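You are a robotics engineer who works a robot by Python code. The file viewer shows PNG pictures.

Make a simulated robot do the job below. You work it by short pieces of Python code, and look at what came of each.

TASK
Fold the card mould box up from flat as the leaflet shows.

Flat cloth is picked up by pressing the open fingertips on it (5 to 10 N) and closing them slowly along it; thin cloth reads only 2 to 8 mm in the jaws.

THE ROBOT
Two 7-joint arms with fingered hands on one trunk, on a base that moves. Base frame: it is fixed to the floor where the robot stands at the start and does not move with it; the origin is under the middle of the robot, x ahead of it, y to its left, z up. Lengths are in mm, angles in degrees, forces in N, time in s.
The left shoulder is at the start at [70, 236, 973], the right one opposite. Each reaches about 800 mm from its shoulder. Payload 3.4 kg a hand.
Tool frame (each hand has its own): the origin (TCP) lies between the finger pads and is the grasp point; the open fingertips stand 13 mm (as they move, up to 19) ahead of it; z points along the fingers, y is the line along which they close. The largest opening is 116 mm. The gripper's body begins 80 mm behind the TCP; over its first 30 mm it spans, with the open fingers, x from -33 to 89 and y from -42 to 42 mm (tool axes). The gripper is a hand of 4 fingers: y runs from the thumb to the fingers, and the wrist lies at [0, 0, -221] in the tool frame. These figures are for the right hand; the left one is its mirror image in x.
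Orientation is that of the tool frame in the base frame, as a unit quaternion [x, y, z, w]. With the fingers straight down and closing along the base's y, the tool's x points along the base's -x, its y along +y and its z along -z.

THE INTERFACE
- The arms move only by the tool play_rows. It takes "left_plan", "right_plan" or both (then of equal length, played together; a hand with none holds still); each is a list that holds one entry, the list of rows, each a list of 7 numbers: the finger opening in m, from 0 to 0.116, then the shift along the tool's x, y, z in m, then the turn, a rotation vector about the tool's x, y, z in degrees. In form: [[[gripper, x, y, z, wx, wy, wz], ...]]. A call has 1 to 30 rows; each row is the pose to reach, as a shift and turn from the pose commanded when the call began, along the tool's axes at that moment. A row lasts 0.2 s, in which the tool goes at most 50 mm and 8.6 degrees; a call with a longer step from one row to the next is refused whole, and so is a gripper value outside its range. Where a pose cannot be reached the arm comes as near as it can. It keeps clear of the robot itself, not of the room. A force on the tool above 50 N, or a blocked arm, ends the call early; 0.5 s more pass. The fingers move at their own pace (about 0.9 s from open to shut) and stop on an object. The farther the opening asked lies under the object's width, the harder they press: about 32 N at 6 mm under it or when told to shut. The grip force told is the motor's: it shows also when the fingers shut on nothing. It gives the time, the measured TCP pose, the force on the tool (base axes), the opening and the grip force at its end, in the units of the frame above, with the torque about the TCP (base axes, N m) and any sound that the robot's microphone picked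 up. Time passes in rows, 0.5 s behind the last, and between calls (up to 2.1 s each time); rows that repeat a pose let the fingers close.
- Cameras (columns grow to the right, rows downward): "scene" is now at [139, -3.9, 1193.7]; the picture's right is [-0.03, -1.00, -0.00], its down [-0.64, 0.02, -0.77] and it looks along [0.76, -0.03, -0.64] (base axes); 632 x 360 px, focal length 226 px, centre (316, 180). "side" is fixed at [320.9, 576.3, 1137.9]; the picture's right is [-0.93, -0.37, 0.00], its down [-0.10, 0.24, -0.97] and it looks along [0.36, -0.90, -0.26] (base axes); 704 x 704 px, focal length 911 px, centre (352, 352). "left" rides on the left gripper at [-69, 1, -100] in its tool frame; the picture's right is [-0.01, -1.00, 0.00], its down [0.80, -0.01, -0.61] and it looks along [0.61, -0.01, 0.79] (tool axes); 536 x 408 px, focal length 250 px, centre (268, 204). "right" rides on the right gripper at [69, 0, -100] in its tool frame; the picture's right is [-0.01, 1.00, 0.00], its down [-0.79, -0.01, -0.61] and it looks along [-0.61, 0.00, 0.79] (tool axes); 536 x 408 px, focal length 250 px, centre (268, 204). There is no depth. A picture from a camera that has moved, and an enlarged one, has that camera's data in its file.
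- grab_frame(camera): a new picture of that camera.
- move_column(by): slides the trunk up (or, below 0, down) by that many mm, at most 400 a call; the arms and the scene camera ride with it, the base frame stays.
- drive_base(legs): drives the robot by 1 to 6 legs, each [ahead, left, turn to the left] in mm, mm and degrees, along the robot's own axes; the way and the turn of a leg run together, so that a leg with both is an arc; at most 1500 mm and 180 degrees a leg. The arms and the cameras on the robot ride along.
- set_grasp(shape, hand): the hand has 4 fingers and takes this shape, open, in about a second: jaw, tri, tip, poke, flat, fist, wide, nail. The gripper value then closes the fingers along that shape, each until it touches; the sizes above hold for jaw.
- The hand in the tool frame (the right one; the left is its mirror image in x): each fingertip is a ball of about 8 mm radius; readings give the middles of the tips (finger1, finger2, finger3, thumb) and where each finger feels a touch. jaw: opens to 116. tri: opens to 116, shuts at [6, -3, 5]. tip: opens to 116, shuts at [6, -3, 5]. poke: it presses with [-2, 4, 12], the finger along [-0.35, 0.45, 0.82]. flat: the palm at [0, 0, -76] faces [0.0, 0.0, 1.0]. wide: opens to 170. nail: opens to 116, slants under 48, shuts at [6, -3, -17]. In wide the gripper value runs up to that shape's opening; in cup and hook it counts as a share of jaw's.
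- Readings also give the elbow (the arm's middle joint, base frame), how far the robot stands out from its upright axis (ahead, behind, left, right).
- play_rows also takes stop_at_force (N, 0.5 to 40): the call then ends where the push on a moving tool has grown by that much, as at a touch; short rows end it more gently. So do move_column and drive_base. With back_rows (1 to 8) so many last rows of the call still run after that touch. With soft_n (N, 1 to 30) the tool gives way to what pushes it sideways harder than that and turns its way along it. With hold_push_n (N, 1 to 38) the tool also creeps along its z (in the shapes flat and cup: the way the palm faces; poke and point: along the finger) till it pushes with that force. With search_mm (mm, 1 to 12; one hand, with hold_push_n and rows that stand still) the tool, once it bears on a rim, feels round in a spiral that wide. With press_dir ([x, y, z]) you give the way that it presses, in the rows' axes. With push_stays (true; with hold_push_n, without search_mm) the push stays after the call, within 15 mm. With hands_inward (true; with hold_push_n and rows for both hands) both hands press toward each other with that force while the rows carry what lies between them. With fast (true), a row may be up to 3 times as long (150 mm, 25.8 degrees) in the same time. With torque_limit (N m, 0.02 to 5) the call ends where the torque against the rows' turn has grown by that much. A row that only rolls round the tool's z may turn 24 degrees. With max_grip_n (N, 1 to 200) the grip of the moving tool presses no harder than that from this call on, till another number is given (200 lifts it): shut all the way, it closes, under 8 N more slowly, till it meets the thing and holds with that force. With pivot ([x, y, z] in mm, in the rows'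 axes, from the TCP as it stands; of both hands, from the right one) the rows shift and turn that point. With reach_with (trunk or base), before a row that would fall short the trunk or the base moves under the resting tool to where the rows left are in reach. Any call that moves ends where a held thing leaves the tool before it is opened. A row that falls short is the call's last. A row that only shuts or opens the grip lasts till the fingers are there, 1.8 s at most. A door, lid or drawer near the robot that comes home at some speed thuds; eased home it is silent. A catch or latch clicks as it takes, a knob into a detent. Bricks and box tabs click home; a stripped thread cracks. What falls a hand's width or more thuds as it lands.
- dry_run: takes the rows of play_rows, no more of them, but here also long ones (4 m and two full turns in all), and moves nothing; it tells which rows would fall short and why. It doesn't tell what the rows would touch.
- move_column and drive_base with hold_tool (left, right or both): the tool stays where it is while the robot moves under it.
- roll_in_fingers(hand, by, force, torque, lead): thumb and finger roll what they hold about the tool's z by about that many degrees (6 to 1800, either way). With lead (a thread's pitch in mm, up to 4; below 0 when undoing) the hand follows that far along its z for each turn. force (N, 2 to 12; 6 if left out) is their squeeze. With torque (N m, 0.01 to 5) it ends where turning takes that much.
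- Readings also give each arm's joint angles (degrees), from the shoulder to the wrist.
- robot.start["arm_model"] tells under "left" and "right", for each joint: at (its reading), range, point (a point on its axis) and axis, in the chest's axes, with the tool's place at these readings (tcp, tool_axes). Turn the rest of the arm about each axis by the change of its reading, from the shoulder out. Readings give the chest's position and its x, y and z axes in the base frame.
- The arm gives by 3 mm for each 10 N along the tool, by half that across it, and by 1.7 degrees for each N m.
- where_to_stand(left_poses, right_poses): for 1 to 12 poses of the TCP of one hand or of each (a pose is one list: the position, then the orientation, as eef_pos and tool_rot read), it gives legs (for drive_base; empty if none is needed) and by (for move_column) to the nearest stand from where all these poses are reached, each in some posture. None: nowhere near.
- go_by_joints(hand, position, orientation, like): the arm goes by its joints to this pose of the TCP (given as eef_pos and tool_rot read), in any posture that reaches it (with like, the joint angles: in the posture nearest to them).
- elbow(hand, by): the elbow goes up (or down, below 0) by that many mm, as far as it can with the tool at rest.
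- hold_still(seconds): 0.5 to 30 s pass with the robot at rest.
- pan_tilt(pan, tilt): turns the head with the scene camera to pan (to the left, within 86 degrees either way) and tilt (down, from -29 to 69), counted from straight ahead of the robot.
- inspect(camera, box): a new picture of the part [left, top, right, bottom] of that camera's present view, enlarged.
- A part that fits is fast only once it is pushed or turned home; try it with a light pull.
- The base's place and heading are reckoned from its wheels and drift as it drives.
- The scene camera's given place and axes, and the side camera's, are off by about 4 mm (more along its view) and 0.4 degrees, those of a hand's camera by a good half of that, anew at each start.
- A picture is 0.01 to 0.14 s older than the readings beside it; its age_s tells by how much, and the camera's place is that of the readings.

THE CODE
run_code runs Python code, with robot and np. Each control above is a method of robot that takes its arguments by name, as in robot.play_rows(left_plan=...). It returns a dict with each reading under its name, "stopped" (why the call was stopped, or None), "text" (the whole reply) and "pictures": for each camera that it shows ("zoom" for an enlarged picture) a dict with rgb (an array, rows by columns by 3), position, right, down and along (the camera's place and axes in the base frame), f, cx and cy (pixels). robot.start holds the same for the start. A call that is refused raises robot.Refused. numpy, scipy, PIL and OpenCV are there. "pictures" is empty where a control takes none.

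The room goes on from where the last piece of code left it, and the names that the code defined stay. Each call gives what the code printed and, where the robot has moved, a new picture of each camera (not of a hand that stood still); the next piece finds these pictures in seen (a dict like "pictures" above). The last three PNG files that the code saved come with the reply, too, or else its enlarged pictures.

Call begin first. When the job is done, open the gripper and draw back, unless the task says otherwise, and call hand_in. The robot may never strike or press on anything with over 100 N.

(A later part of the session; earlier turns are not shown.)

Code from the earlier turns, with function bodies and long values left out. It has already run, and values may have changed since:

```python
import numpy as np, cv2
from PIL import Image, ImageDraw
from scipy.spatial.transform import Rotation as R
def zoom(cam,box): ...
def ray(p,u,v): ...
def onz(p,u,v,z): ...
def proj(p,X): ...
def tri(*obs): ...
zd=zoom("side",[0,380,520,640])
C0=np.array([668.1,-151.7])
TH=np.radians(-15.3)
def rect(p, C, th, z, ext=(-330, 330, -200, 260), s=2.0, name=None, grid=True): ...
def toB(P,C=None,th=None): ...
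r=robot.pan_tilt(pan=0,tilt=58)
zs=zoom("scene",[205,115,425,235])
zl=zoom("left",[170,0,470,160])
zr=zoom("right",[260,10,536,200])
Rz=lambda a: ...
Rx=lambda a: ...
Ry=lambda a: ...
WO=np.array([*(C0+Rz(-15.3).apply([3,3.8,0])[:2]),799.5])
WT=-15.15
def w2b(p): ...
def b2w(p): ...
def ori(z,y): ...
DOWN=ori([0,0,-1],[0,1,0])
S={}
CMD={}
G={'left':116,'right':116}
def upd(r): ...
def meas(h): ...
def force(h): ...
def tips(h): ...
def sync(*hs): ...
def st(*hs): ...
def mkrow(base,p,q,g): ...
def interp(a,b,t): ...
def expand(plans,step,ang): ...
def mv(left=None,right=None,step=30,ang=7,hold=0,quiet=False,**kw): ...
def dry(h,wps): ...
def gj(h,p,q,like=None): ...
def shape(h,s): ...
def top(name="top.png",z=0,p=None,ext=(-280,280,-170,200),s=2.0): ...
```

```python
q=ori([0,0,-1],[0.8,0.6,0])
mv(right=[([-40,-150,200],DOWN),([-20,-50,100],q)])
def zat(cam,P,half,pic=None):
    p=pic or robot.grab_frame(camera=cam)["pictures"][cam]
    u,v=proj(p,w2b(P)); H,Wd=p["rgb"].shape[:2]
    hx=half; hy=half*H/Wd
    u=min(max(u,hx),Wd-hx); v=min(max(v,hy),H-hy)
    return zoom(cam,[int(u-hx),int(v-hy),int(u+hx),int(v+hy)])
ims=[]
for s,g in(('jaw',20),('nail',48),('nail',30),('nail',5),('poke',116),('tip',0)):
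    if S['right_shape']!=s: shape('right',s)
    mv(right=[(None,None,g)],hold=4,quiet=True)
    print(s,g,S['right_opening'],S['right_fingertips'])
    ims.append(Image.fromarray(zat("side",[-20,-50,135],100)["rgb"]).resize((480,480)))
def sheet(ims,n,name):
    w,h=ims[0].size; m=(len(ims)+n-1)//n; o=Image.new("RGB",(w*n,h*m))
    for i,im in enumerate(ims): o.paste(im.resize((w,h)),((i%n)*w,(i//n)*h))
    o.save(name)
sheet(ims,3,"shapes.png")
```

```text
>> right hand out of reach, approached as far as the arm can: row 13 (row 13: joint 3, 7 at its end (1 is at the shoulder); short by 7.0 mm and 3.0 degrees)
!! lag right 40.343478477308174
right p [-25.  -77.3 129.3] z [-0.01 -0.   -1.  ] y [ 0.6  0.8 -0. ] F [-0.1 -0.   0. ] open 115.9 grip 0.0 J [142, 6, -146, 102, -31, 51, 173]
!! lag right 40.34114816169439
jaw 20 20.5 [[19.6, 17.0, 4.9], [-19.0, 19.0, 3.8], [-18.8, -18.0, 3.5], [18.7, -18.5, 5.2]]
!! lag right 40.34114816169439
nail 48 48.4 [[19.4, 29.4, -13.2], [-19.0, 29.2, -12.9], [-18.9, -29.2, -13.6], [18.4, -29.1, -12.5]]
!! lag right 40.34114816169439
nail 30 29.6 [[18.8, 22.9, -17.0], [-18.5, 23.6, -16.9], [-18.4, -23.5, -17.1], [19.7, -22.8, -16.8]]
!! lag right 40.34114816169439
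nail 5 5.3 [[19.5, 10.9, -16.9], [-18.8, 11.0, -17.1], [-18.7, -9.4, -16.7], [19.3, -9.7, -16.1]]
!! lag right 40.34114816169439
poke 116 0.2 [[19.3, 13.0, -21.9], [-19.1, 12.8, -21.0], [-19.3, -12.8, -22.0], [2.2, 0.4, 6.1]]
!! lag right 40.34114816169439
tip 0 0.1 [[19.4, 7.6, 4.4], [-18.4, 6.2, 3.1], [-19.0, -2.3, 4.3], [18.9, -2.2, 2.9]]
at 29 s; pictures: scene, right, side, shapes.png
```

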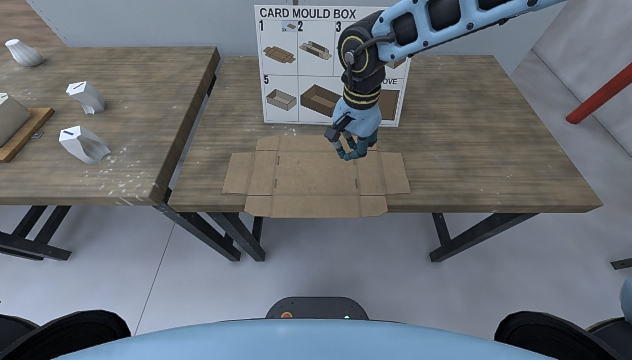

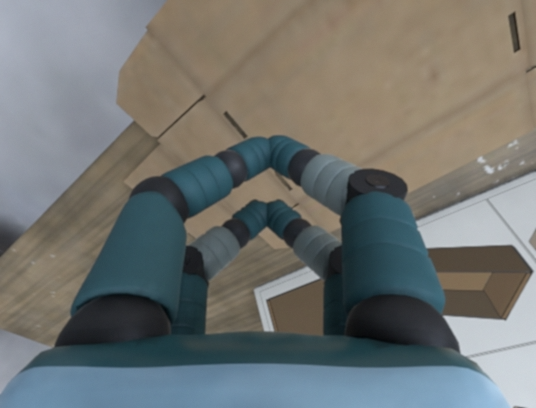

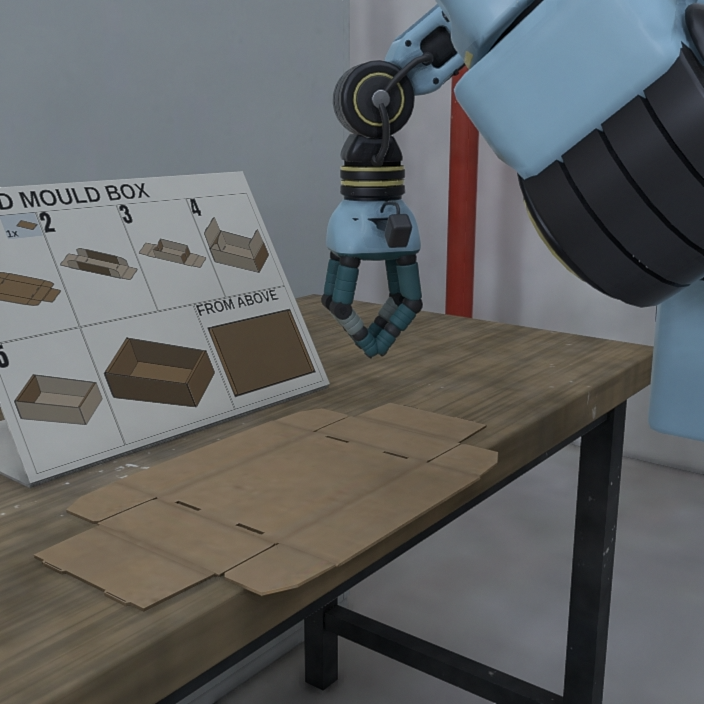

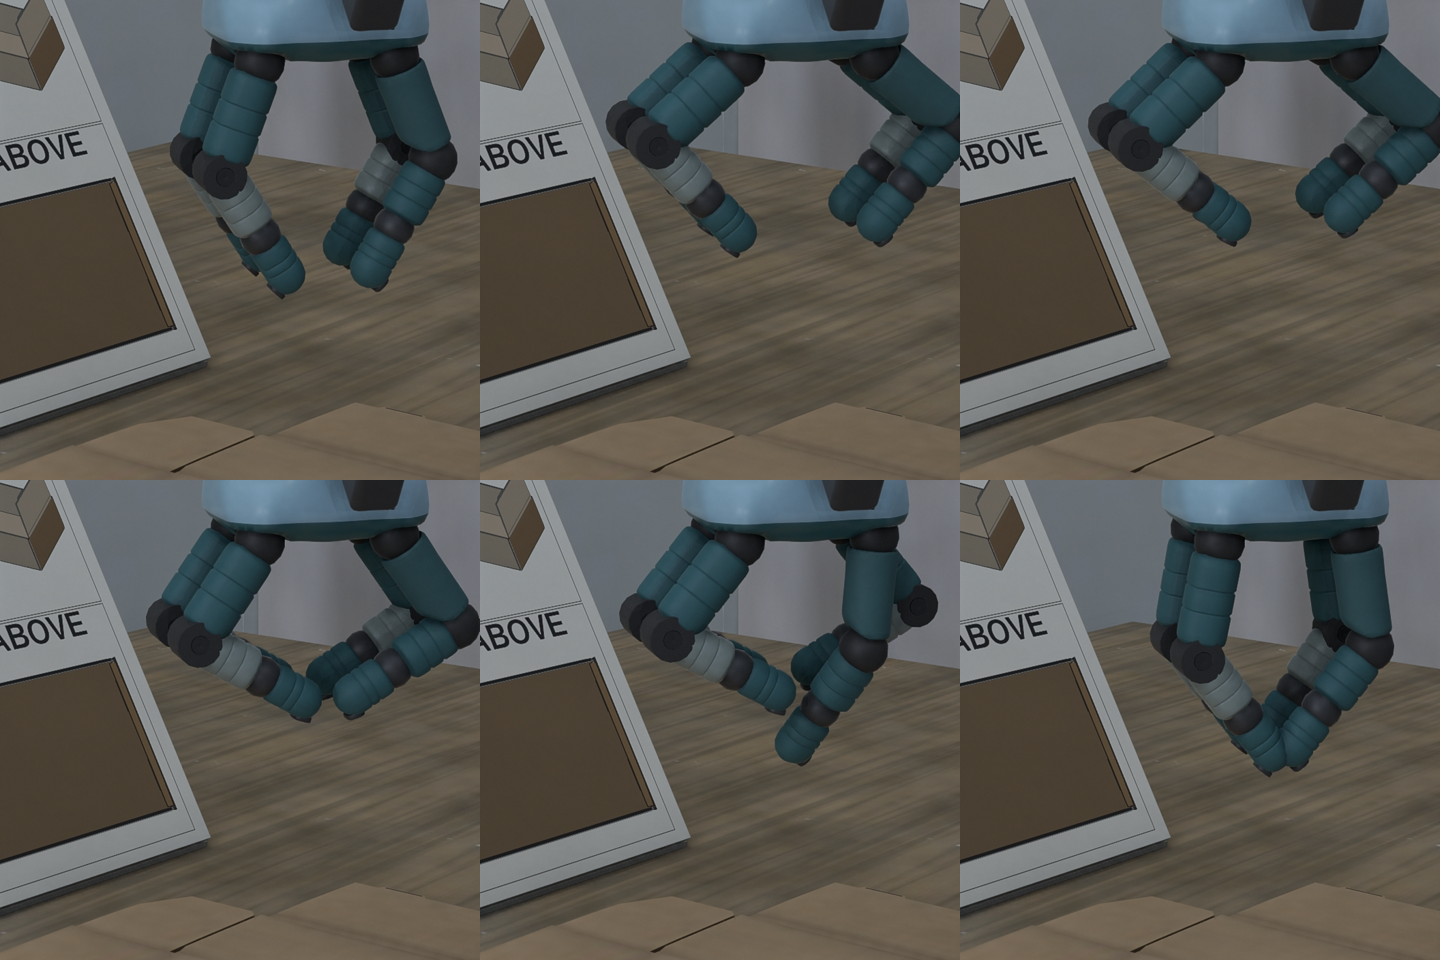

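```python
from scipy.optimize import least_squares
AM=robot.start["arm_model"]
def chest():
    return np.array(S['chest position']),np.array(S['chest axes']).T
def fk(h,J,full=False):
    m=AM[h]; Rm=np.eye(3); t=np.zeros(3); pts=[]
    for i in range(7):
        a=np.array(m['axis'][i]);p=np.array(m['point'][i])
        pts.append(Rm@p+t)
        Ri=R.from_rotvec(a/np.linalg.norm(a)*np.radians(J[i]-m['at'][i])).as_matrix()
        t=Rm@(p-Ri@p)+t; Rm=Rm@Ri
    cp,cR=chest()
    P=b2w(cp+cR@(Rm@np.array(m['tcp'])+t)); Q=Rz(-WT)*R.from_matrix(cR@Rm@np.array(m['tool_axes']).T)
    if full: return P,Q,[b2w(cp+cR@x) for x in pts]
    return P,Q
def ik(h,p,q,J0=None,w=0.02):
    rg=np.array(AM[h]['range']); mid=rg.mean(1); half=(rg[:,1]-rg[:,0])/2
    J0=np.array([40,35,0,80,0,60,0.]) if J0 is None else np.array(J0,float)
    def f(J):
        P,Q=fk(h,J); return np.r_[P-p,(q.inv()*Q).as_rotvec(degrees=True)*3,((J-mid)/half)**3*3,w*(J-J0)]
    s=least_squares(f,np.clip(J0,rg[:,0]+1,rg[:,1]-1),bounds=(rg[:,0],rg[:,1]))
    return s.x,np.linalg.norm(s.fun[:6]),s.cost
def iks(h,p,q,n=14):
    rg=np.array(AM[h]['range']); rs=np.random.RandomState(0); out=[]
    for i in range(n):
        J,e,c=ik(h,np.array(p,float),q,rs.uniform(rg[:,0],rg[:,1]),w=0)
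        if e<2 and not any(np.abs(J-o[0]).max()<8 for o in out): out.append((J,c))
    for J,c in sorted(out,key=lambda o:o[1]): print(h,J.round(0),round(c,1),'elbow',fk(h,J,True)[2][3].round(0))
sync(); 
for h in('left','right'): print(fk(h,S[h+'_joint angles'])[0],meas(h)[0])
iks('left',[20,65,14],DOWN)
def tiltX(t,ysign=1): # fingers lean forward by t, closing along X
    return ori([np.sin(np.radians(t)),0,-np.cos(np.radians(t))],[ysign*np.cos(np.radians(t)),0,ysign*np.sin(np.radians(t))])
for ys in(1,-1):
    print(ys,tiltX(0,ys).as_matrix()[:,0])
    iks('right',[-90,-60,0],tiltX(25,ys))
```

```text
[ -5.28  89.98 460.38] [ -3.14  88.9  458.2 ]
[-27.9  -76.52 132.34] [-25.19 -77.24 129.3 ]
left [  86.   23. -101.   85.  -93.   78.  -27.] 1.1 elbow [-140.  316.  301.]
left [ 79.  23. -91.  85.  81. -84. 152.] 3.2 elbow [-145.  319.  274.]
1 [0. 1. 0.]
right [  73.   33. -101.  128.   41.  -87.  100.] 2.5 elbow [-168. -361.  247.]
right [  89.   29. -114.  128. -132.   78.  -71.] 3.7 elbow [-148. -344.  306.]
right [  -6.   -3.  -37.  128.  159.  103. -153.] 10.3 elbow [-407. -204.   51.]
-1 [ 0. -1.  0.]
right [  77.   32. -105.  128.   43.  -85.  -77.] 2.3 elbow [-161. -357.  264.]
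right [  85.   30. -111.  128. -134.   81.  107.] 3.9 elbow [-152. -349.  292.]
right [-11. -11. -34. 128. 153.  99.  19.] 7.6 elbow [-430. -170.   59.]
at 29 s; pictures: none, as the robot has not moved
```

```python
shape('right','nail')
mv(right=[([-100,-220,230],None,48)],quiet=True)
qR=tiltX(0,-1)
J,e,c=ik('right',np.array([-110,-200,200.]),qR,[77,32,-105,110,43,-85,-77]); print(J,e)
gj('right',[-110,-200,200],qR,like=J)
J,e,c=ik('left',np.array([0,120,200.]),DOWN,[86,23,-101,85,-93,78,-27]); print(J,e)
gj('left',[0,120,200],DOWN,like=J)
```

```text
!! lag right 107.8622129920075
[ 108.81   61.91  -90.14  127.16  107.11  -97.6  -113.38] 0.03391558877577738
right p [-109.4 -201.9  200.2] z [ 0.  0. -1.] y [-1. -0.  0.] F [-0.5  0.1  0. ] open 76.9 grip 0.0 J [110, 62, -91, 128, 108, -97, -113]
[ 111.92   34.38 -100.22   95.48  -71.9    90.75  -30.62] 0.02339388934710964
left p [ -0.  119.6 200.1] z [ 0.  0. -1.] y [0. 1. 0.] F [0.1 1.1 0.5] open 115.9 grip 0.0 J [111, 35, -98, 96, -73, 92, -30]
at 38 s; pictures: scene, right, left, side
```

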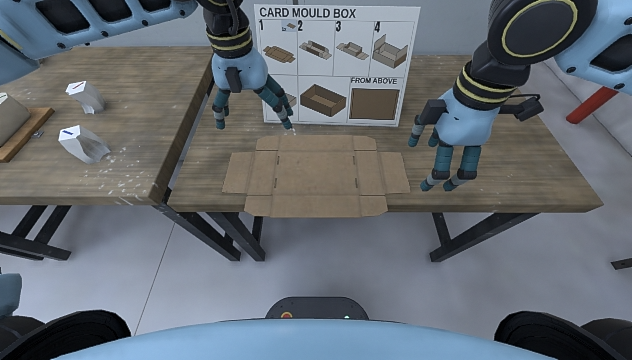

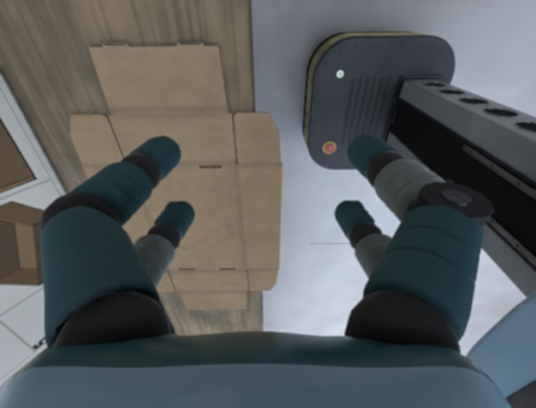

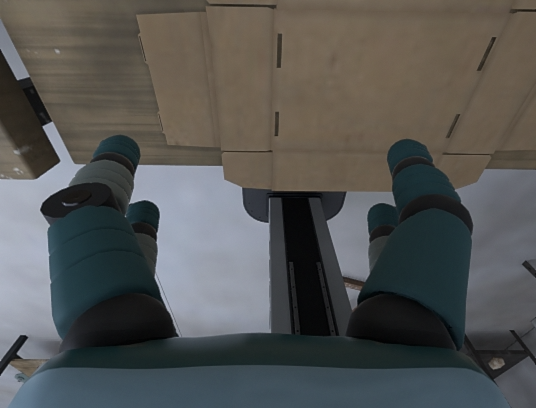

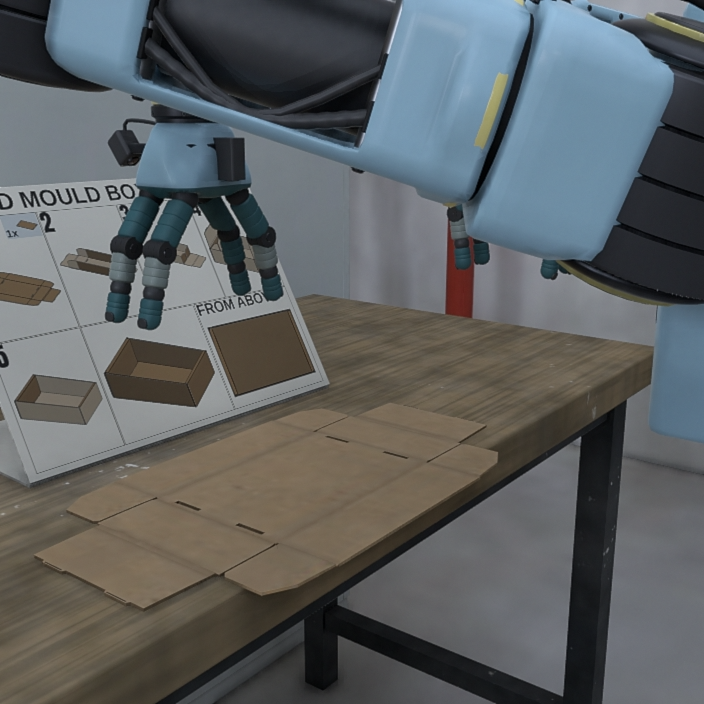

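```python
def mv(left=None,right=None,step=30,ang=7,hold=0,quiet=False,**kw):
    plans={h:p for h,p in(('left',left),('right',right)) if p is not None}
    rows=expand(plans,step,ang)
    for h in rows: rows[h]+=[rows[h][-1]]*hold
    n=len(next(iter(rows.values())))
    for i in range(0,n,30):
        a={h+'_plan':[[mkrow(CMD[h],*w) for w in rows[h][i:i+30]]] for h in rows}
        r=upd(robot.play_rows(**a,**kw))
        for h in rows:
            w=rows[h][min(i+29,n-1)]; G[h]=w[2]; CMD[h]=(w[0],w[1])
        known=('time_s','left_eef','left_tool','left_ft','left_wrist','left_open','left_grip','left_shape','left_fingertips','left_joint','left_elbow','right_eef','right_tool','right_ft','right_wrist','right_open','right_grip','right_shape','right_fingertips','right_joint','right_elbow','trunk travel','robot x','stands out','chest','head pan')
        extra=[l for l in r['text'].split('\n') if l.strip() and not l.startswith(known)]
        if extra and (not quiet or any('reach' in l or 'sound' in l or 'heard' in l for l in extra)): print('  >>',' | '.join(extra))
        short=any('out of reach' in l for l in extra)
        if r['stopped'] or short or 'hold_push_n' in kw or 'soft_n' in kw:
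            sync(*rows)
            if r['stopped']: print('STOPPED',r['stopped']); break
            if short: 
                st(*rows); raise RuntimeError('fell short')
        for h in rows:
            e=np.linalg.norm(meas(h)[0]-CMD[h][0])
            if e>8: print('!! lag',h,e)
    if not quiet: st(*rows)
    return r
mv(left=[([15,62,40],DOWN,50)],right=[([-130,-200,150],qR,48)],hold=2)
r=mv(left=[([15,62,5],DOWN,50)],step=2,stop_at_force=4)
print(r['text']); print(tips('left'))
```

```text
>> left_mean force: [1.06, -0.59, -0.66] | right_mean force: [-0.28, 0.47, -0.03] | left joints allow a turn about the tool's z of: [140.0, -200.0] | right joints allow a turn about the tool's z of: [280.0, -60.0]
left p [14.9 63.3 39.6] z [ 0.  0. -1.] y [0. 1. 0.] F [ 0.1  0.9 -0.3] open 40.0 grip 0.1 J [94, 23, -106, 89, -85, 75, -26]
right p [-132.1 -199.4  150.1] z [-0. -0. -1.] y [-1. -0.  0.] F [ 1.3  0.1 -0.2] open 47.4 grip 0.1 J [103, 65, -93, 135, 100, -92, -110]
  >> left joints allow a turn about the tool's z of: [140.0, -200.0] | stopped in row 14 (left hand): the force on the tool changed by as much as was asked; the commanded pose now lies on the row's line, as far along as the tool got
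STOPPED stopped in row 14 (left hand): the force on the tool changed by as much as was asked; the commanded pose now lies on the row's line, as far along as the tool got
left p [13.4 62.7 16.4] z [ 0.  0. -1.] y [0. 1. 0.] F [-0.9  0.6  0.6] open 50.0 grip 0.1 J [92, 22, -108, 88, -87, 73, -26]
time_s: 43.7
left_eef_pos: [701.3, -91.8, 815.9]
left_tool_rot: [0.133, 0.991, 0.0, 0.0]
left_ft_force: [-0.7, 0.8, 0.6]
left_wrist_torque: [-0.01, -0.03, 0.04]
left_opening: 50.0
left_grip_force: 0.1
left_shape: jaw
left_fingertips: [[-19.6, 33.0, 5.1], [19.4, 32.5, 5.1], [19.1, -33.7, 5.2], [-18.4, -32.3, 3.9]]
left_joint angles: [92.2, 22.2, -107.6, 87.6, -87.3, 73.2, -25.5]
left_elbow: [622.2, 189.2, 1126.7]
right_eef_pos: [492.9, -306.9, 949.5]
right_tool_rot: [-0.609, 0.793, 0.001, 0.0]
right_ft_force: [0.5, -0.6, 0.0]
right_wrist_torque: [0.04, 0.02, -0.01]
right_opening: 47.3
right_grip_force: 0.1
right_shape: nail
right_fingertips: [[18.9, 30.0, -14.0], [-18.7, 27.3, -13.9], [-18.5, -27.6, -13.4], [19.3, -29.3, -13.7]]
right_joint angles: [103.4, 65.1, -93.2, 135.1, 100.2, -92.4, -109.9]
right_elbow: [296.0, -534.8, 1156.3]
left joints allow a turn about the tool's z of: [140.0, -200.0]
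trunk travel left (down, up): [-630.0, 310.0]
robot x, y, heading: [219.3, -26.6, -14.9]
stands out: [583.0, 263.0, 384.0, 534.0]
chest position: [218.9, -27.8, 1123.4]
chest axes: [[0.9662, -0.2577, -0.0029], [0.2577, 0.9662, 0.0007], [0.0026, -0.0014, 1.0]]
head pan, tilt: [0.1, 58.1]
stopped in row 14 (left hand): the force on the tool changed by as much as was asked; the commanded pose now lies on the row's line, as far along as the tool got
[[33.06 95.66 11.3 ]
 [-5.94 95.25 11.3 ]
 [-5.8  29.05 11.2 ]
 [31.7  30.36 12.5 ]]
at 44 s; pictures: scene, right, left, side
```

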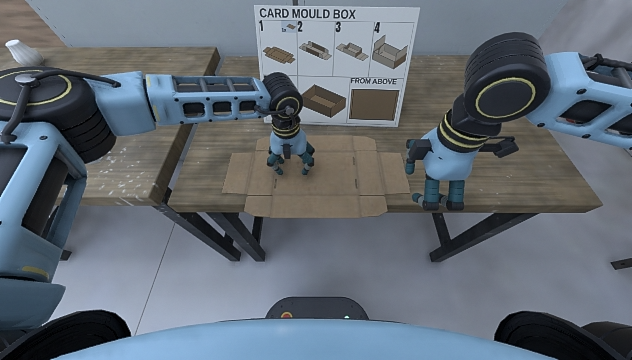

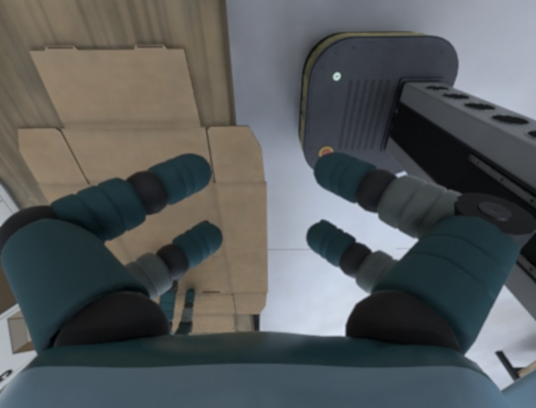

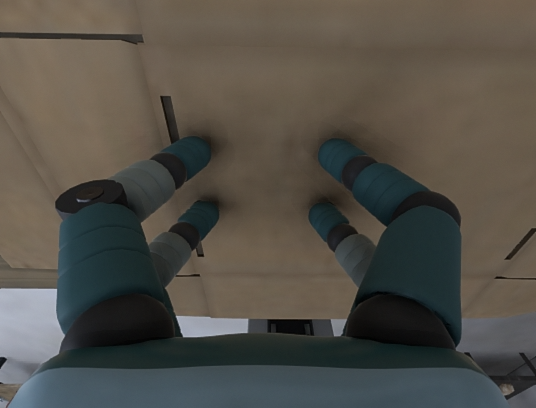

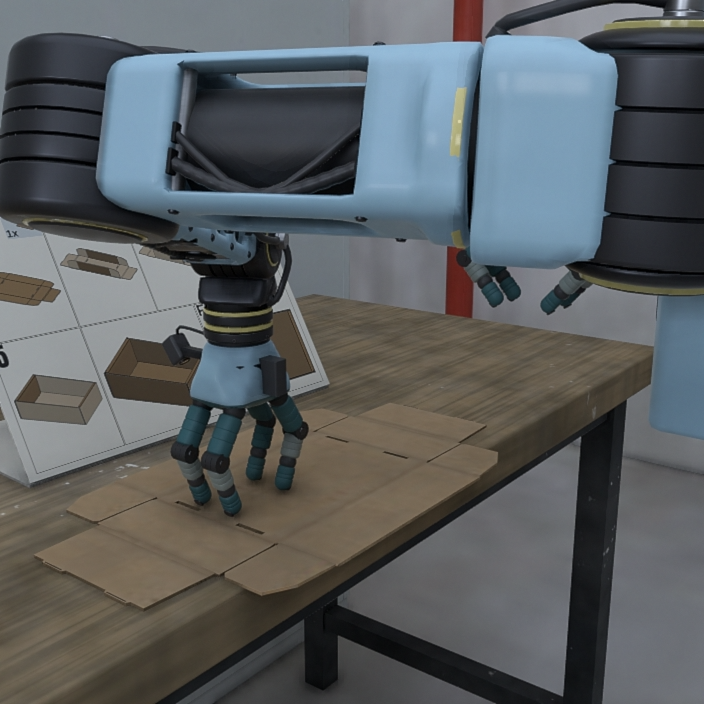

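```python
r=mv(left=[(None,None,50)],hold=5,hold_push_n=12,push_stays=True)
print(tips('left'))
def place(q,tool_pt,world_pt): return np.array(world_pt,float)-q.apply(tool_pt)
NEAR=[0,29,-13.5]   # right hand, nail 48, y points to the robot
q=tiltX(25,-1)
mv(right=[(place(q,NEAR,[-165,-60,60]),q,48),(place(q,NEAR,[-155,-60,-14]),q,48)],step=20)
print(tips('right'))
```

```text
>> left_mean force: [-0.34, 1.03, 11.25] | left_still pressing with: 12 | left_touch: [-, [19.3, 36.9, 13.2], [18.4, -34.7, 14.8], [-18.7, -36.0, 13.2]] | right_mean force: [0.29, -0.1, -0.03] | left joints allow a turn about the tool's z of: [140.0, -200.0]
left p [16.6 62.6 17.7] z [ 0. -0. -1.] y [ 0.  1. -0.] F [-0.7  1.6 12.8] open 49.3 grip 0.2 J [92, 22, -108, 87, -87, 73, -26]
[[35.49 94.89 14.09]
 [-1.8  96.58 12.8 ]
 [-1.86 31.28 13.01]
 [34.74 29.59 13.3 ]]
  >> left_still pressing with: 12 | left_touch: [[-19.9, 36.5, 12.6], [17.1, 35.9, 13.4], [17.7, -36.0, 12.9], [-18.9, -36.8, 13.5]] | right_touch: [-, -, [-18.7, -27.9, -4.3], [16.9, -27.8, -4.3]] | right joints allow a turn about the tool's z of: [330.0, -150.0]
right p [-124.7  -58.   -12.6] z [ 0.42 -0.   -0.91] y [-0.91  0.   -0.42] F [ 1.1 -0.1  1.9] open 47.3 grip 0.0 J [87, 26, -116, 132, 45, -82, -64]
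[[-157.87  -76.73  -12.47]
 [-155.21  -39.14  -11.44]
 [-105.17  -39.55   11.13]
 [-103.91  -77.35   12.14]]
at 49 s; pictures: scene, right, side
```

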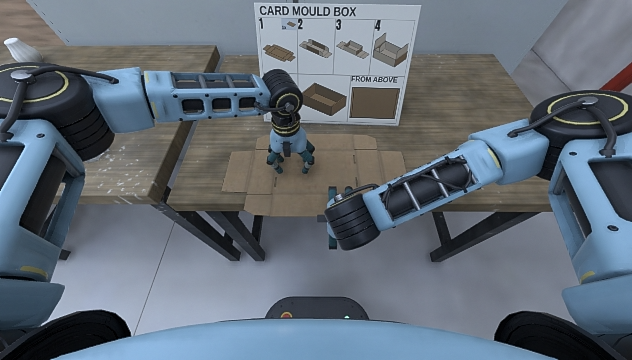

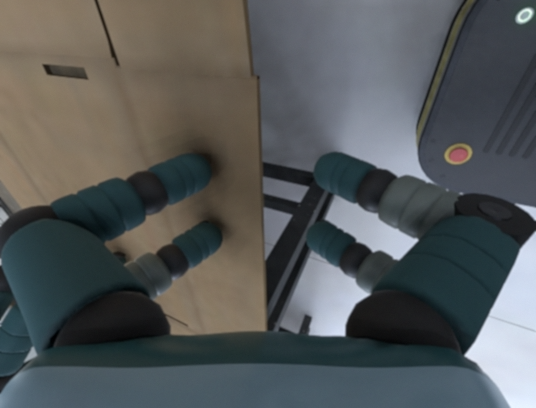

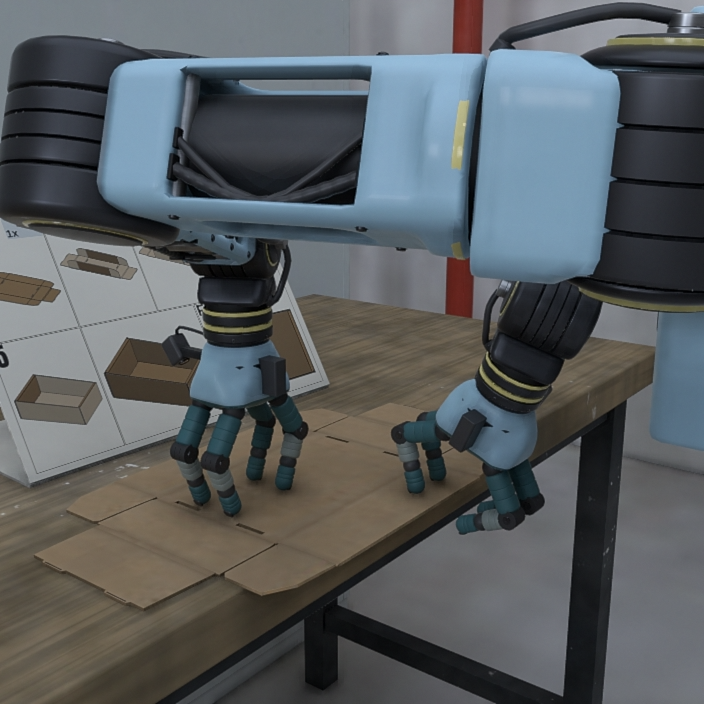

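```python
def nearwall(phi,r=48,off=11,Y=-60,H=(-72.5,1.5)):
    a=np.radians(phi); return np.array([H[0]-r*np.cos(a)-off*np.sin(a),Y,H[1]+r*np.sin(a)-off*np.cos(a)])
q=tiltX(33,-1)
mv(right=[(place(q,NEAR,[-152,-60,-13]),q,48),(place(q,NEAR,[-123,-60,-13]),q,48)],step=10,quiet=True)
for phi in (15,30,45,60):
    r=mv(right=[(place(q,NEAR,nearwall(phi,r=50)),q,48)],step=5,hold=3,quiet=True)
    print(phi,Rz(-WT).apply(S['right_mean force']),Rz(-WT).apply(S['left_mean force']),S.get('right_touch'),tips('right')[0])
```

```text
15 [ 0.17  0.53 -2.95] [-0.38 -0.58 11.93] [[19.1, 28.2, -22.7], [-19.0, 27.3, -23.1], None, None] [-124.91  -78.62    1.9 ]
30 [-0.2   0.36 -4.51] [-0.73 -0.66 12.66] [[18.7, 25.2, -19.0], [-18.8, 25.0, -18.4], None, None] [-121.22  -76.67   16.13]
45 [-2.   -1.3  -5.47] [ 0.8   0.13 12.75] [[17.4, 22.4, -17.2], [-19.1, 23.4, -15.4], None, None] [-117.52  -77.08   29.47]
60 [-2.25 -2.21 -5.48] [ 0.6   1.62 12.19] [[18.6, 22.7, -13.8], [-19.1, 22.9, -14.2], None, None] [-107.68  -76.5    37.57]
at 58 s; pictures: scene, right, side
```

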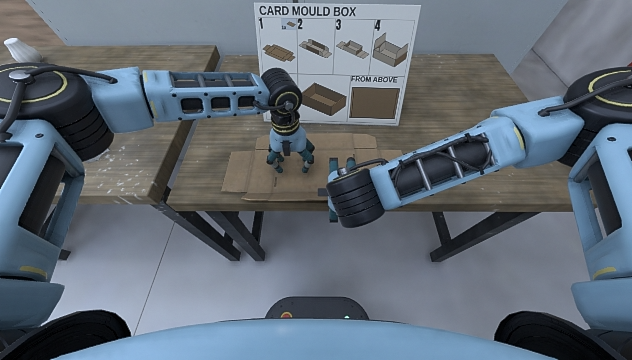

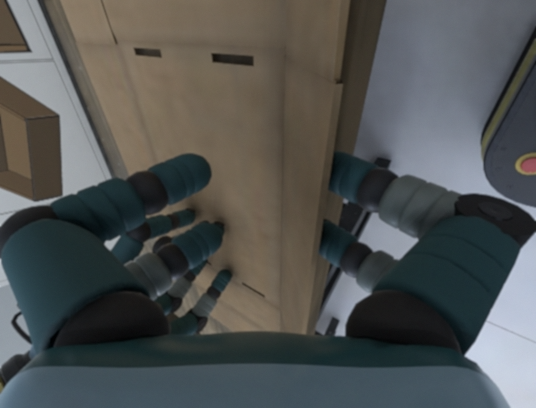

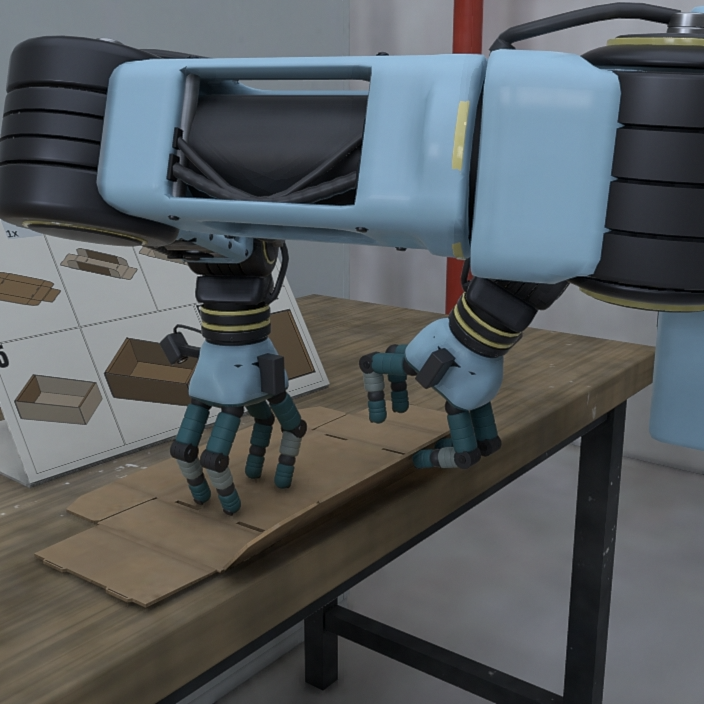

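```python
zoom("side",[20,340,540,640]); top()
zl=robot.grab_frame(camera="left")["pictures"]["left"]; Image.fromarray(zl["rgb"]).save("l.png")
st(); print(tips('left'),S['left_touch'])
```

```text
left p [15.4 62.6 18.5] z [-0.   -0.01 -1.  ] y [-0.    1.   -0.01] F [ 0.7  1.  11.4] open 49.6 grip 0.1 J [93, 22, -108, 87, -86, 73, -26]
right p [-76.3 -58.3  42.7] z [ 0.55 -0.   -0.84] y [-0.84 -0.   -0.55] F [-2.3 -3.3 -5.2] open 47.7 grip 0.0 J [93, 29, -112, 133, 46, -84, -68]
[[35.09 95.9  12.51]
 [-2.8  95.75 13.3 ]
 [-3.8  29.55 14.28]
 [34.9  29.41 13.69]] [[-14.5, 35.9, 13.3], [20.6, 36.7, 13.1], [20.2, -36.1, 13.9], None]
at 58 s; pictures: top.png, l.png
```

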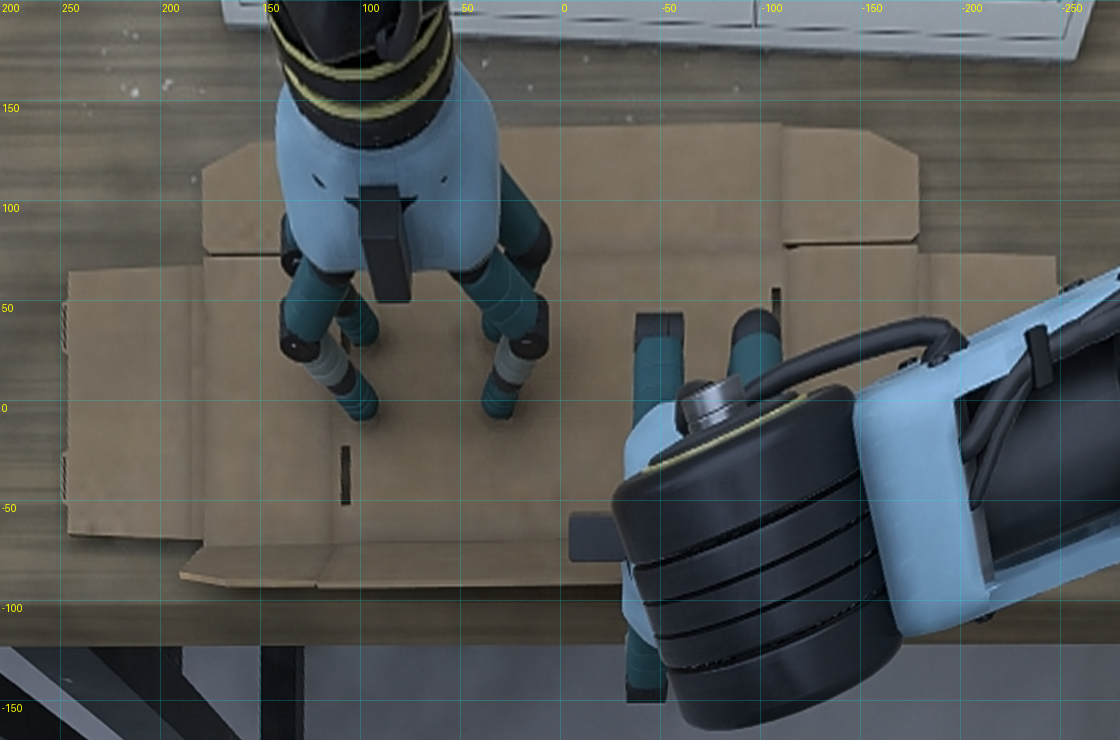

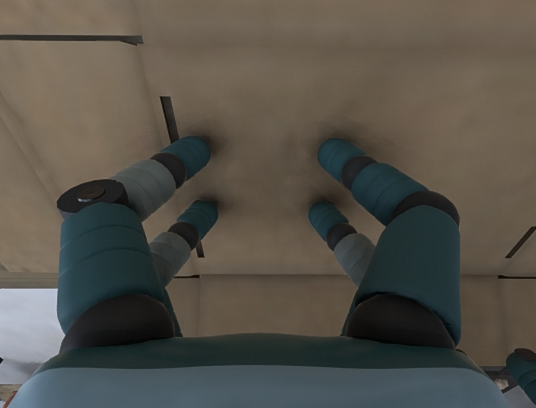

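```python
zoom("side",[190,340,510,600]);
```

```text
at 58 s; pictures: 064_zoom.png
```

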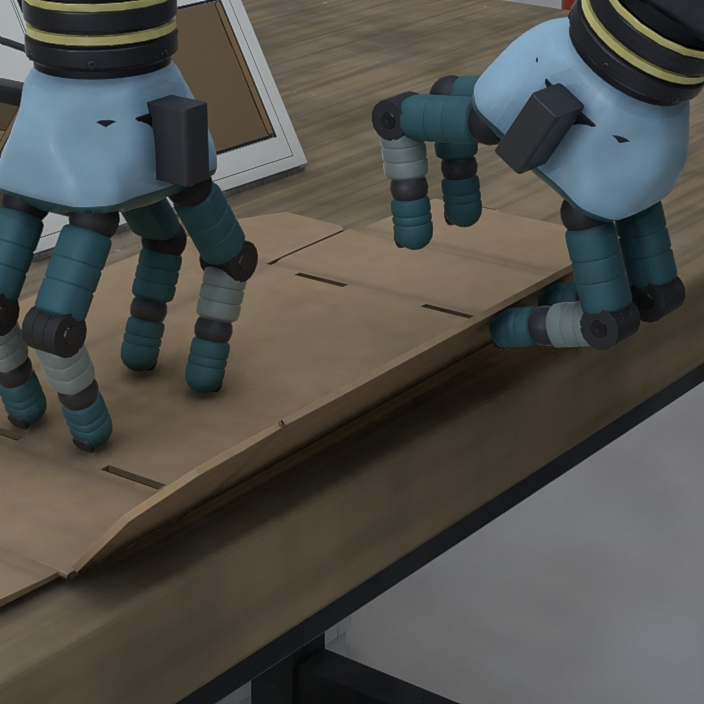

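```python
r=mv(left=[(None,None,50)],hold=4,hold_push_n=20,push_stays=True,quiet=True)
def mf(h): return Rz(-WT).apply(S[h+'_mean force']).round(1)
for phi,rr,t in ((72,47,30),(85,46,27),(100,46,24),(112,46,20)):
    q=tiltX(t,-1)
    r=mv(right=[(place(q,NEAR,nearwall(phi,r=rr)),q,48)],step=5,hold=3,quiet=True)
    print(phi,mf('right'),mf('left'),S.get('right_touch'),tips('right')[0])
zoom("side",[150,330,510,620]);
```

```text
72 [-4.8 -0.9 -1.6] [ 2.5  1.9 20.6] [[19.2, 21.6, -13.9], [-18.7, 21.4, -14.3], None, None] [-101.27  -77.29   43.72]
85 [-5.9 -0.5  1.2] [ 3.3  0.9 20. ] [[18.7, 21.9, -12.4], [-19.6, 22.2, -13.2], None, None] [-90.92 -77.49  49.18]
100 [-4.8 -0.3  1.8] [ 2.3  0.5 19.9] [[18.8, 22.3, -11.7], [-18.7, 22.9, -11.9], None, None] [-80.29 -76.23  52.33]
112 [-4.4 -1.3  3. ] [ 3.2  0.9 19.9] [[18.9, 23.2, -9.9], [-18.8, 22.5, -11.0], None, None] [-67.14 -77.28  48.36]
at 66 s; pictures: scene, right, side, 070_zoom.png
```

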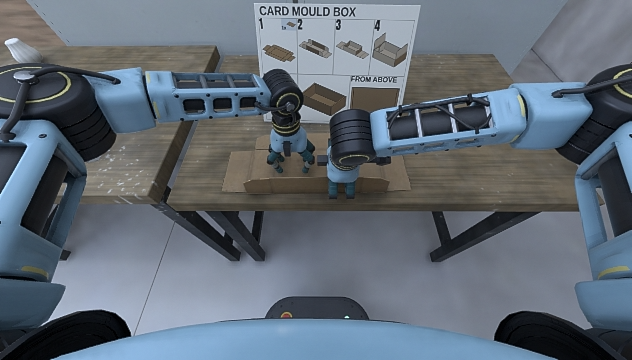

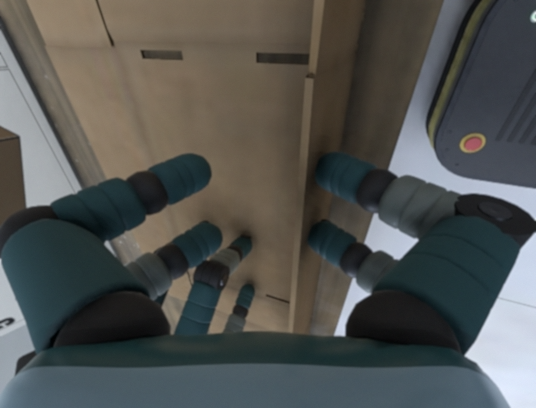

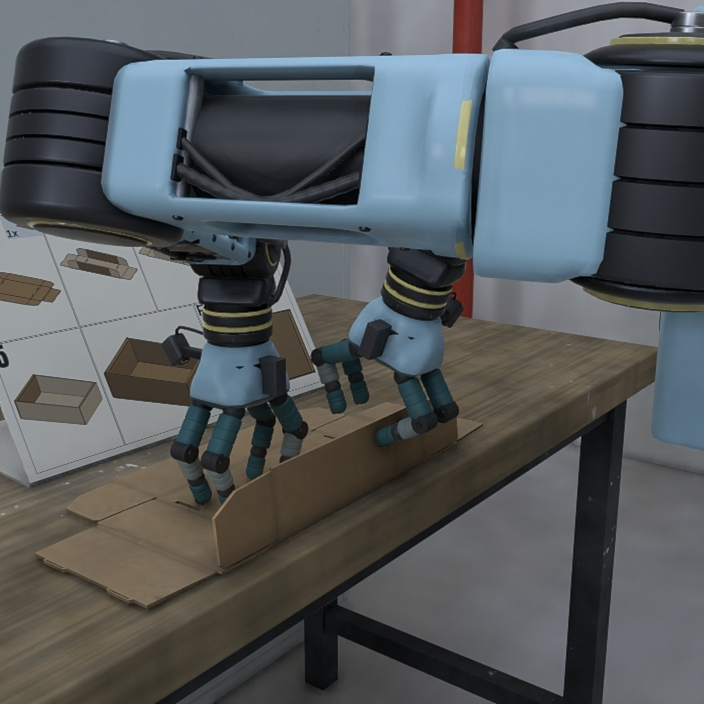

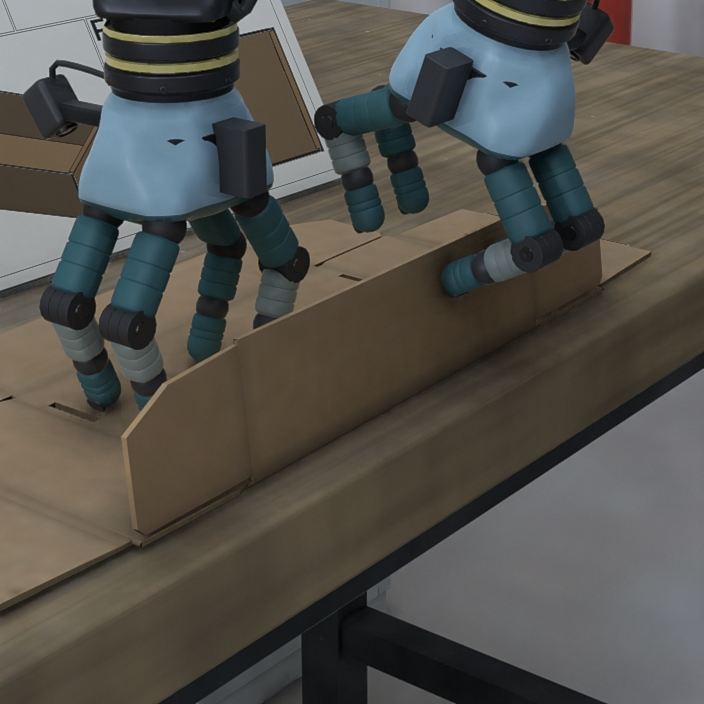

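```python
zA=zoom("side",[150,330,510,620])
for phi,rr,t in ((100,46,24),(90,46,25),(80,46,27),(70,46,30),(55,47,30)):
    q=tiltX(t,-1)
    r=mv(right=[(place(q,NEAR,nearwall(phi,r=rr)),q,48)],step=5,hold=3,quiet=True)
    print(phi,mf('right'),mf('left'),r.get('right_touch'),tips('right')[0])
zB=zoom("side",[150,330,510,620]);
```

```text
100 [-2.3  0.7  0.4] [ 2.   0.1 20. ] [[19.3, 22.2, -10.7], [-19.3, 22.1, -10.9], None, None] [-78.38 -76.63  50.24]
90 [-1.4  0.1 -0.1] [ 1.9 -0.1 19.7] [[17.6, 21.4, -12.1], [-18.7, 21.8, -12.4], None, None] [-85.67 -77.1   48.62]
80 [-0.8  0.1 -0.2] [ 1.4  0.3 19.7] [[18.0, 21.2, -12.2], [-19.5, 20.9, -13.1], None, None] [-92.82 -77.92  45.81]
70 [-0.1  0.  -0. ] [ 1.6  0.5 20.5] None [-99.34 -78.07  43.26]
55 [-0.1  0.1 -0.2] [ 1.5 -0.2 20.1] None [-109.41  -78.     33.76]
at 74 s; pictures: scene, right, side, 072_zoom.png, 078_zoom.png
```

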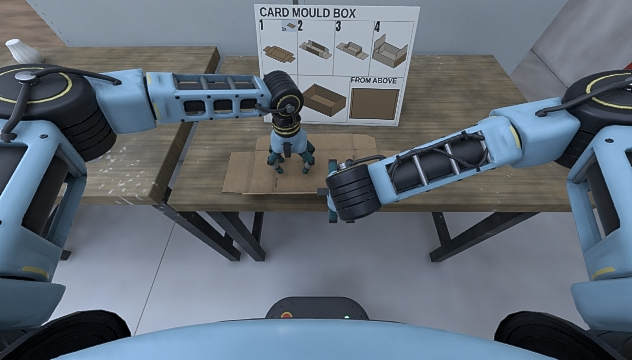

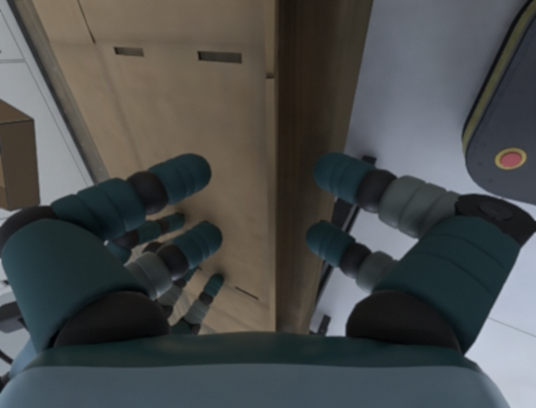

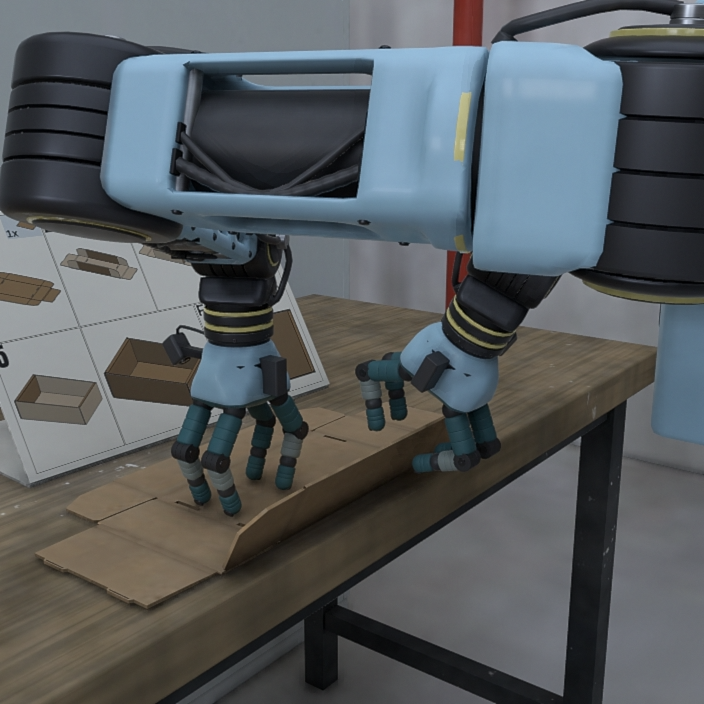

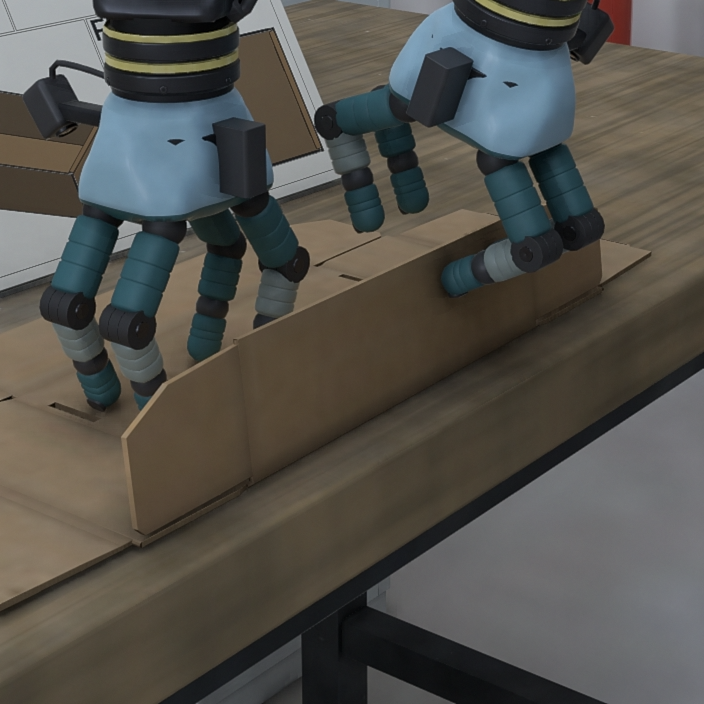

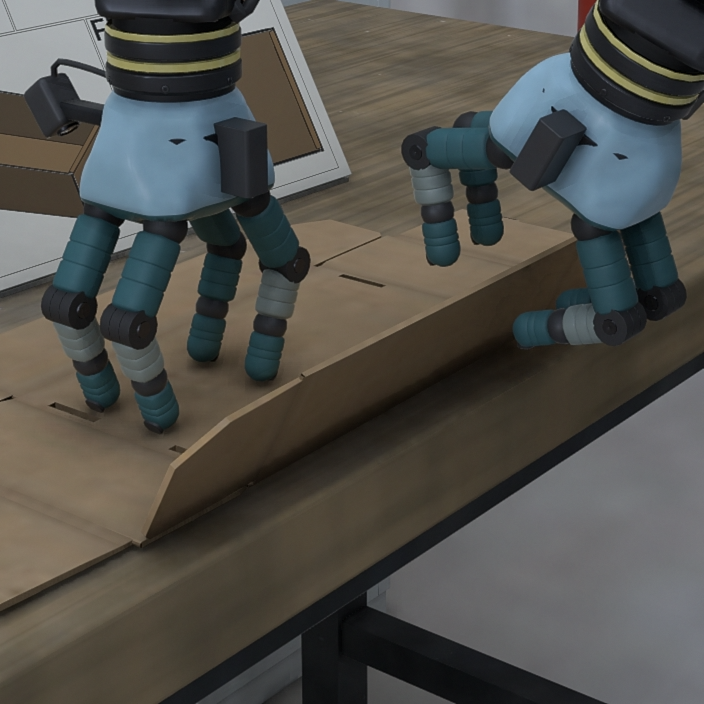

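```python
ZT=1.5
cal=[((195,575),(-66,246)),((47,503),(66,246)),((657,328),(-66,-246)),((530,297),(66,-246)),((339,466),(-38,107.6)),((254,435),(38,107.6)),((535,367),(-38,-107.6)),((457,345),(38,-107.6)),((376,487),(-74,112)),((212,425),(74,112)),((579,376),(-74,-112)),((425,335),(74,-112)),((457,516),(-134.8,111.5)),((649,397),(-134.8,-111.5))]
def adj(p,x):
    q=dict(p); Rr=R.from_rotvec(np.radians(x[3:]))
    q['position']=np.array(p['position'])+x[:3]
    for k in('right','down','along'): q[k]=Rr.apply(p[k])
    return q
f=lambda x:np.r_[np.concatenate([proj(adj(zd,x),w2b([*P,ZT]))-np.array(uv) for uv,P in cal]),x[:3]/5,x[3:]/0.5]
s=least_squares(f,np.zeros(6)); SIDEX=s.x; print(s.x,np.abs(s.fun[:28]).max())
_zoom=zoom
def zoom(cam,box):
    p=robot.inspect(camera=cam,box=box)["pictures"]["zoom"]
    return adj(p,SIDEX) if cam=='side' else p
def grab(cam):
    p=robot.grab_frame(camera=cam)["pictures"][cam]
    return adj(p,SIDEX) if cam=='side' else p
BOX=dict(x=0,y=0,th=0,N=70,F=0,NL=0,NR=0,FL=0,FR=0,L=0,R=0,L1=0,L2=0,R1=0,R2=0)
def model(b=None,**kw):
    b=dict(b or BOX); b.update(kw); out={}
    def T(Rr,t): M=np.eye(4);M[:3,:3]=Rr.as_matrix();M[:3,3]=t;return M
    ap=lambda M,P:np.array([(M@np.r_[p[0],p[1],0,1])[:3] for p in P])
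    B=T(Rz(b['th']),[b['x'],b['y'],ZT])
    out['base']=ap(B,[(-72,-113),(72,-113),(72,113),(-72,113)])
    for sx in(1,-1):
        for sy in(1,-1): out['slot%d%d'%(sx,sy)]=ap(B,[(23*sx,105*sy),(53*sx,105*sy),(53*sx,110*sy),(23*sx,110*sy)])
    for n,sx in(('N',-1),('F',1)):
        M=B@T(Ry(-sx*b[n]),[72.5*sx,0,0]); out[n]=ap(M,[(0,-111.5),(62.3*sx,-111.5),(62.3*sx,111.5),(0,111.5)])
        for e,sy in(('L',1),('R',-1)):
            E=M@T(Rx(sy*b[n+e]),[0,111.5*sy,0]); out[n+e]=ap(E,[(3*sx,0),(60.5*sx,0),(57.5*sx,43*sy),(45*sx,67.5*sy),(5*sx,67.5*sy),(3*sx,65*sy)])
    for e,sy in(('L',1),('R',-1)):
        M=B@T(Rx(sy*b[e]),[0,114*sy,0]); out[e]=ap(M,[(-73,0),(73,0),(73,64.5*sy),(-73,64.5*sy)])
        M=M@T(Rx(sy*b[e+'1']),[0,64.5*sy,0]); out[e+'1']=ap(M,[(-69.5,0),(69.5,0),(69.5,7*sy),(-69.5,7*sy)])
        M=M@T(Rx(sy*b[e+'2']),[0,7*sy,0]); out[e+'2']=ap(M,[(-69.5,0),(69.5,0),(66,60.5*sy),(-66,60.5*sy)])
    return out
def over(p,name=None,**kw):
    im=Image.fromarray(np.array(p['rgb']).astype(np.uint8)); d=ImageDraw.Draw(im,"RGBA")
    for k,P in model(**kw).items():
        uv=[tuple(proj(p,w2b(x))) for x in P]; d.line(uv+[uv[0]],fill=(0,255,0,150),width=1)
    if name: im.save(name)
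    return im
def fit(obs,free,**kw):
    # obs: (picture,panel,corner,u,v)
    b=dict(BOX); b.update(kw)
    def f(x):
        m=model(b,**dict(zip(free,x))); return np.concatenate([proj(p,w2b(m[k][i]))-[u,v] for p,k,i,u,v in obs])
    s=least_squares(f,[float(b[k]) for k in free]); print(dict(zip(free,s.x.round(1))),'res',np.abs(s.fun).max().round(1)); return dict(zip(free,s.x))
zA=adj(zA,SIDEX); zB=adj(zB,SIDEX)
a=fit([(zA,'N',2,235,340)],['N'],N=100); b=fit([(zB,'N',2,301,376)],['N'])
sheet([over(zA,**a),over(zB,**b)],2,"o.png")
```

```text
[-2.72  8.92  5.74  0.03  0.21  0.28] 2.038074311029277
{'N': np.float64(96.1)} res 2.3
{'N': np.float64(63.0)} res 1.7
at 74 s; pictures: o.png
```

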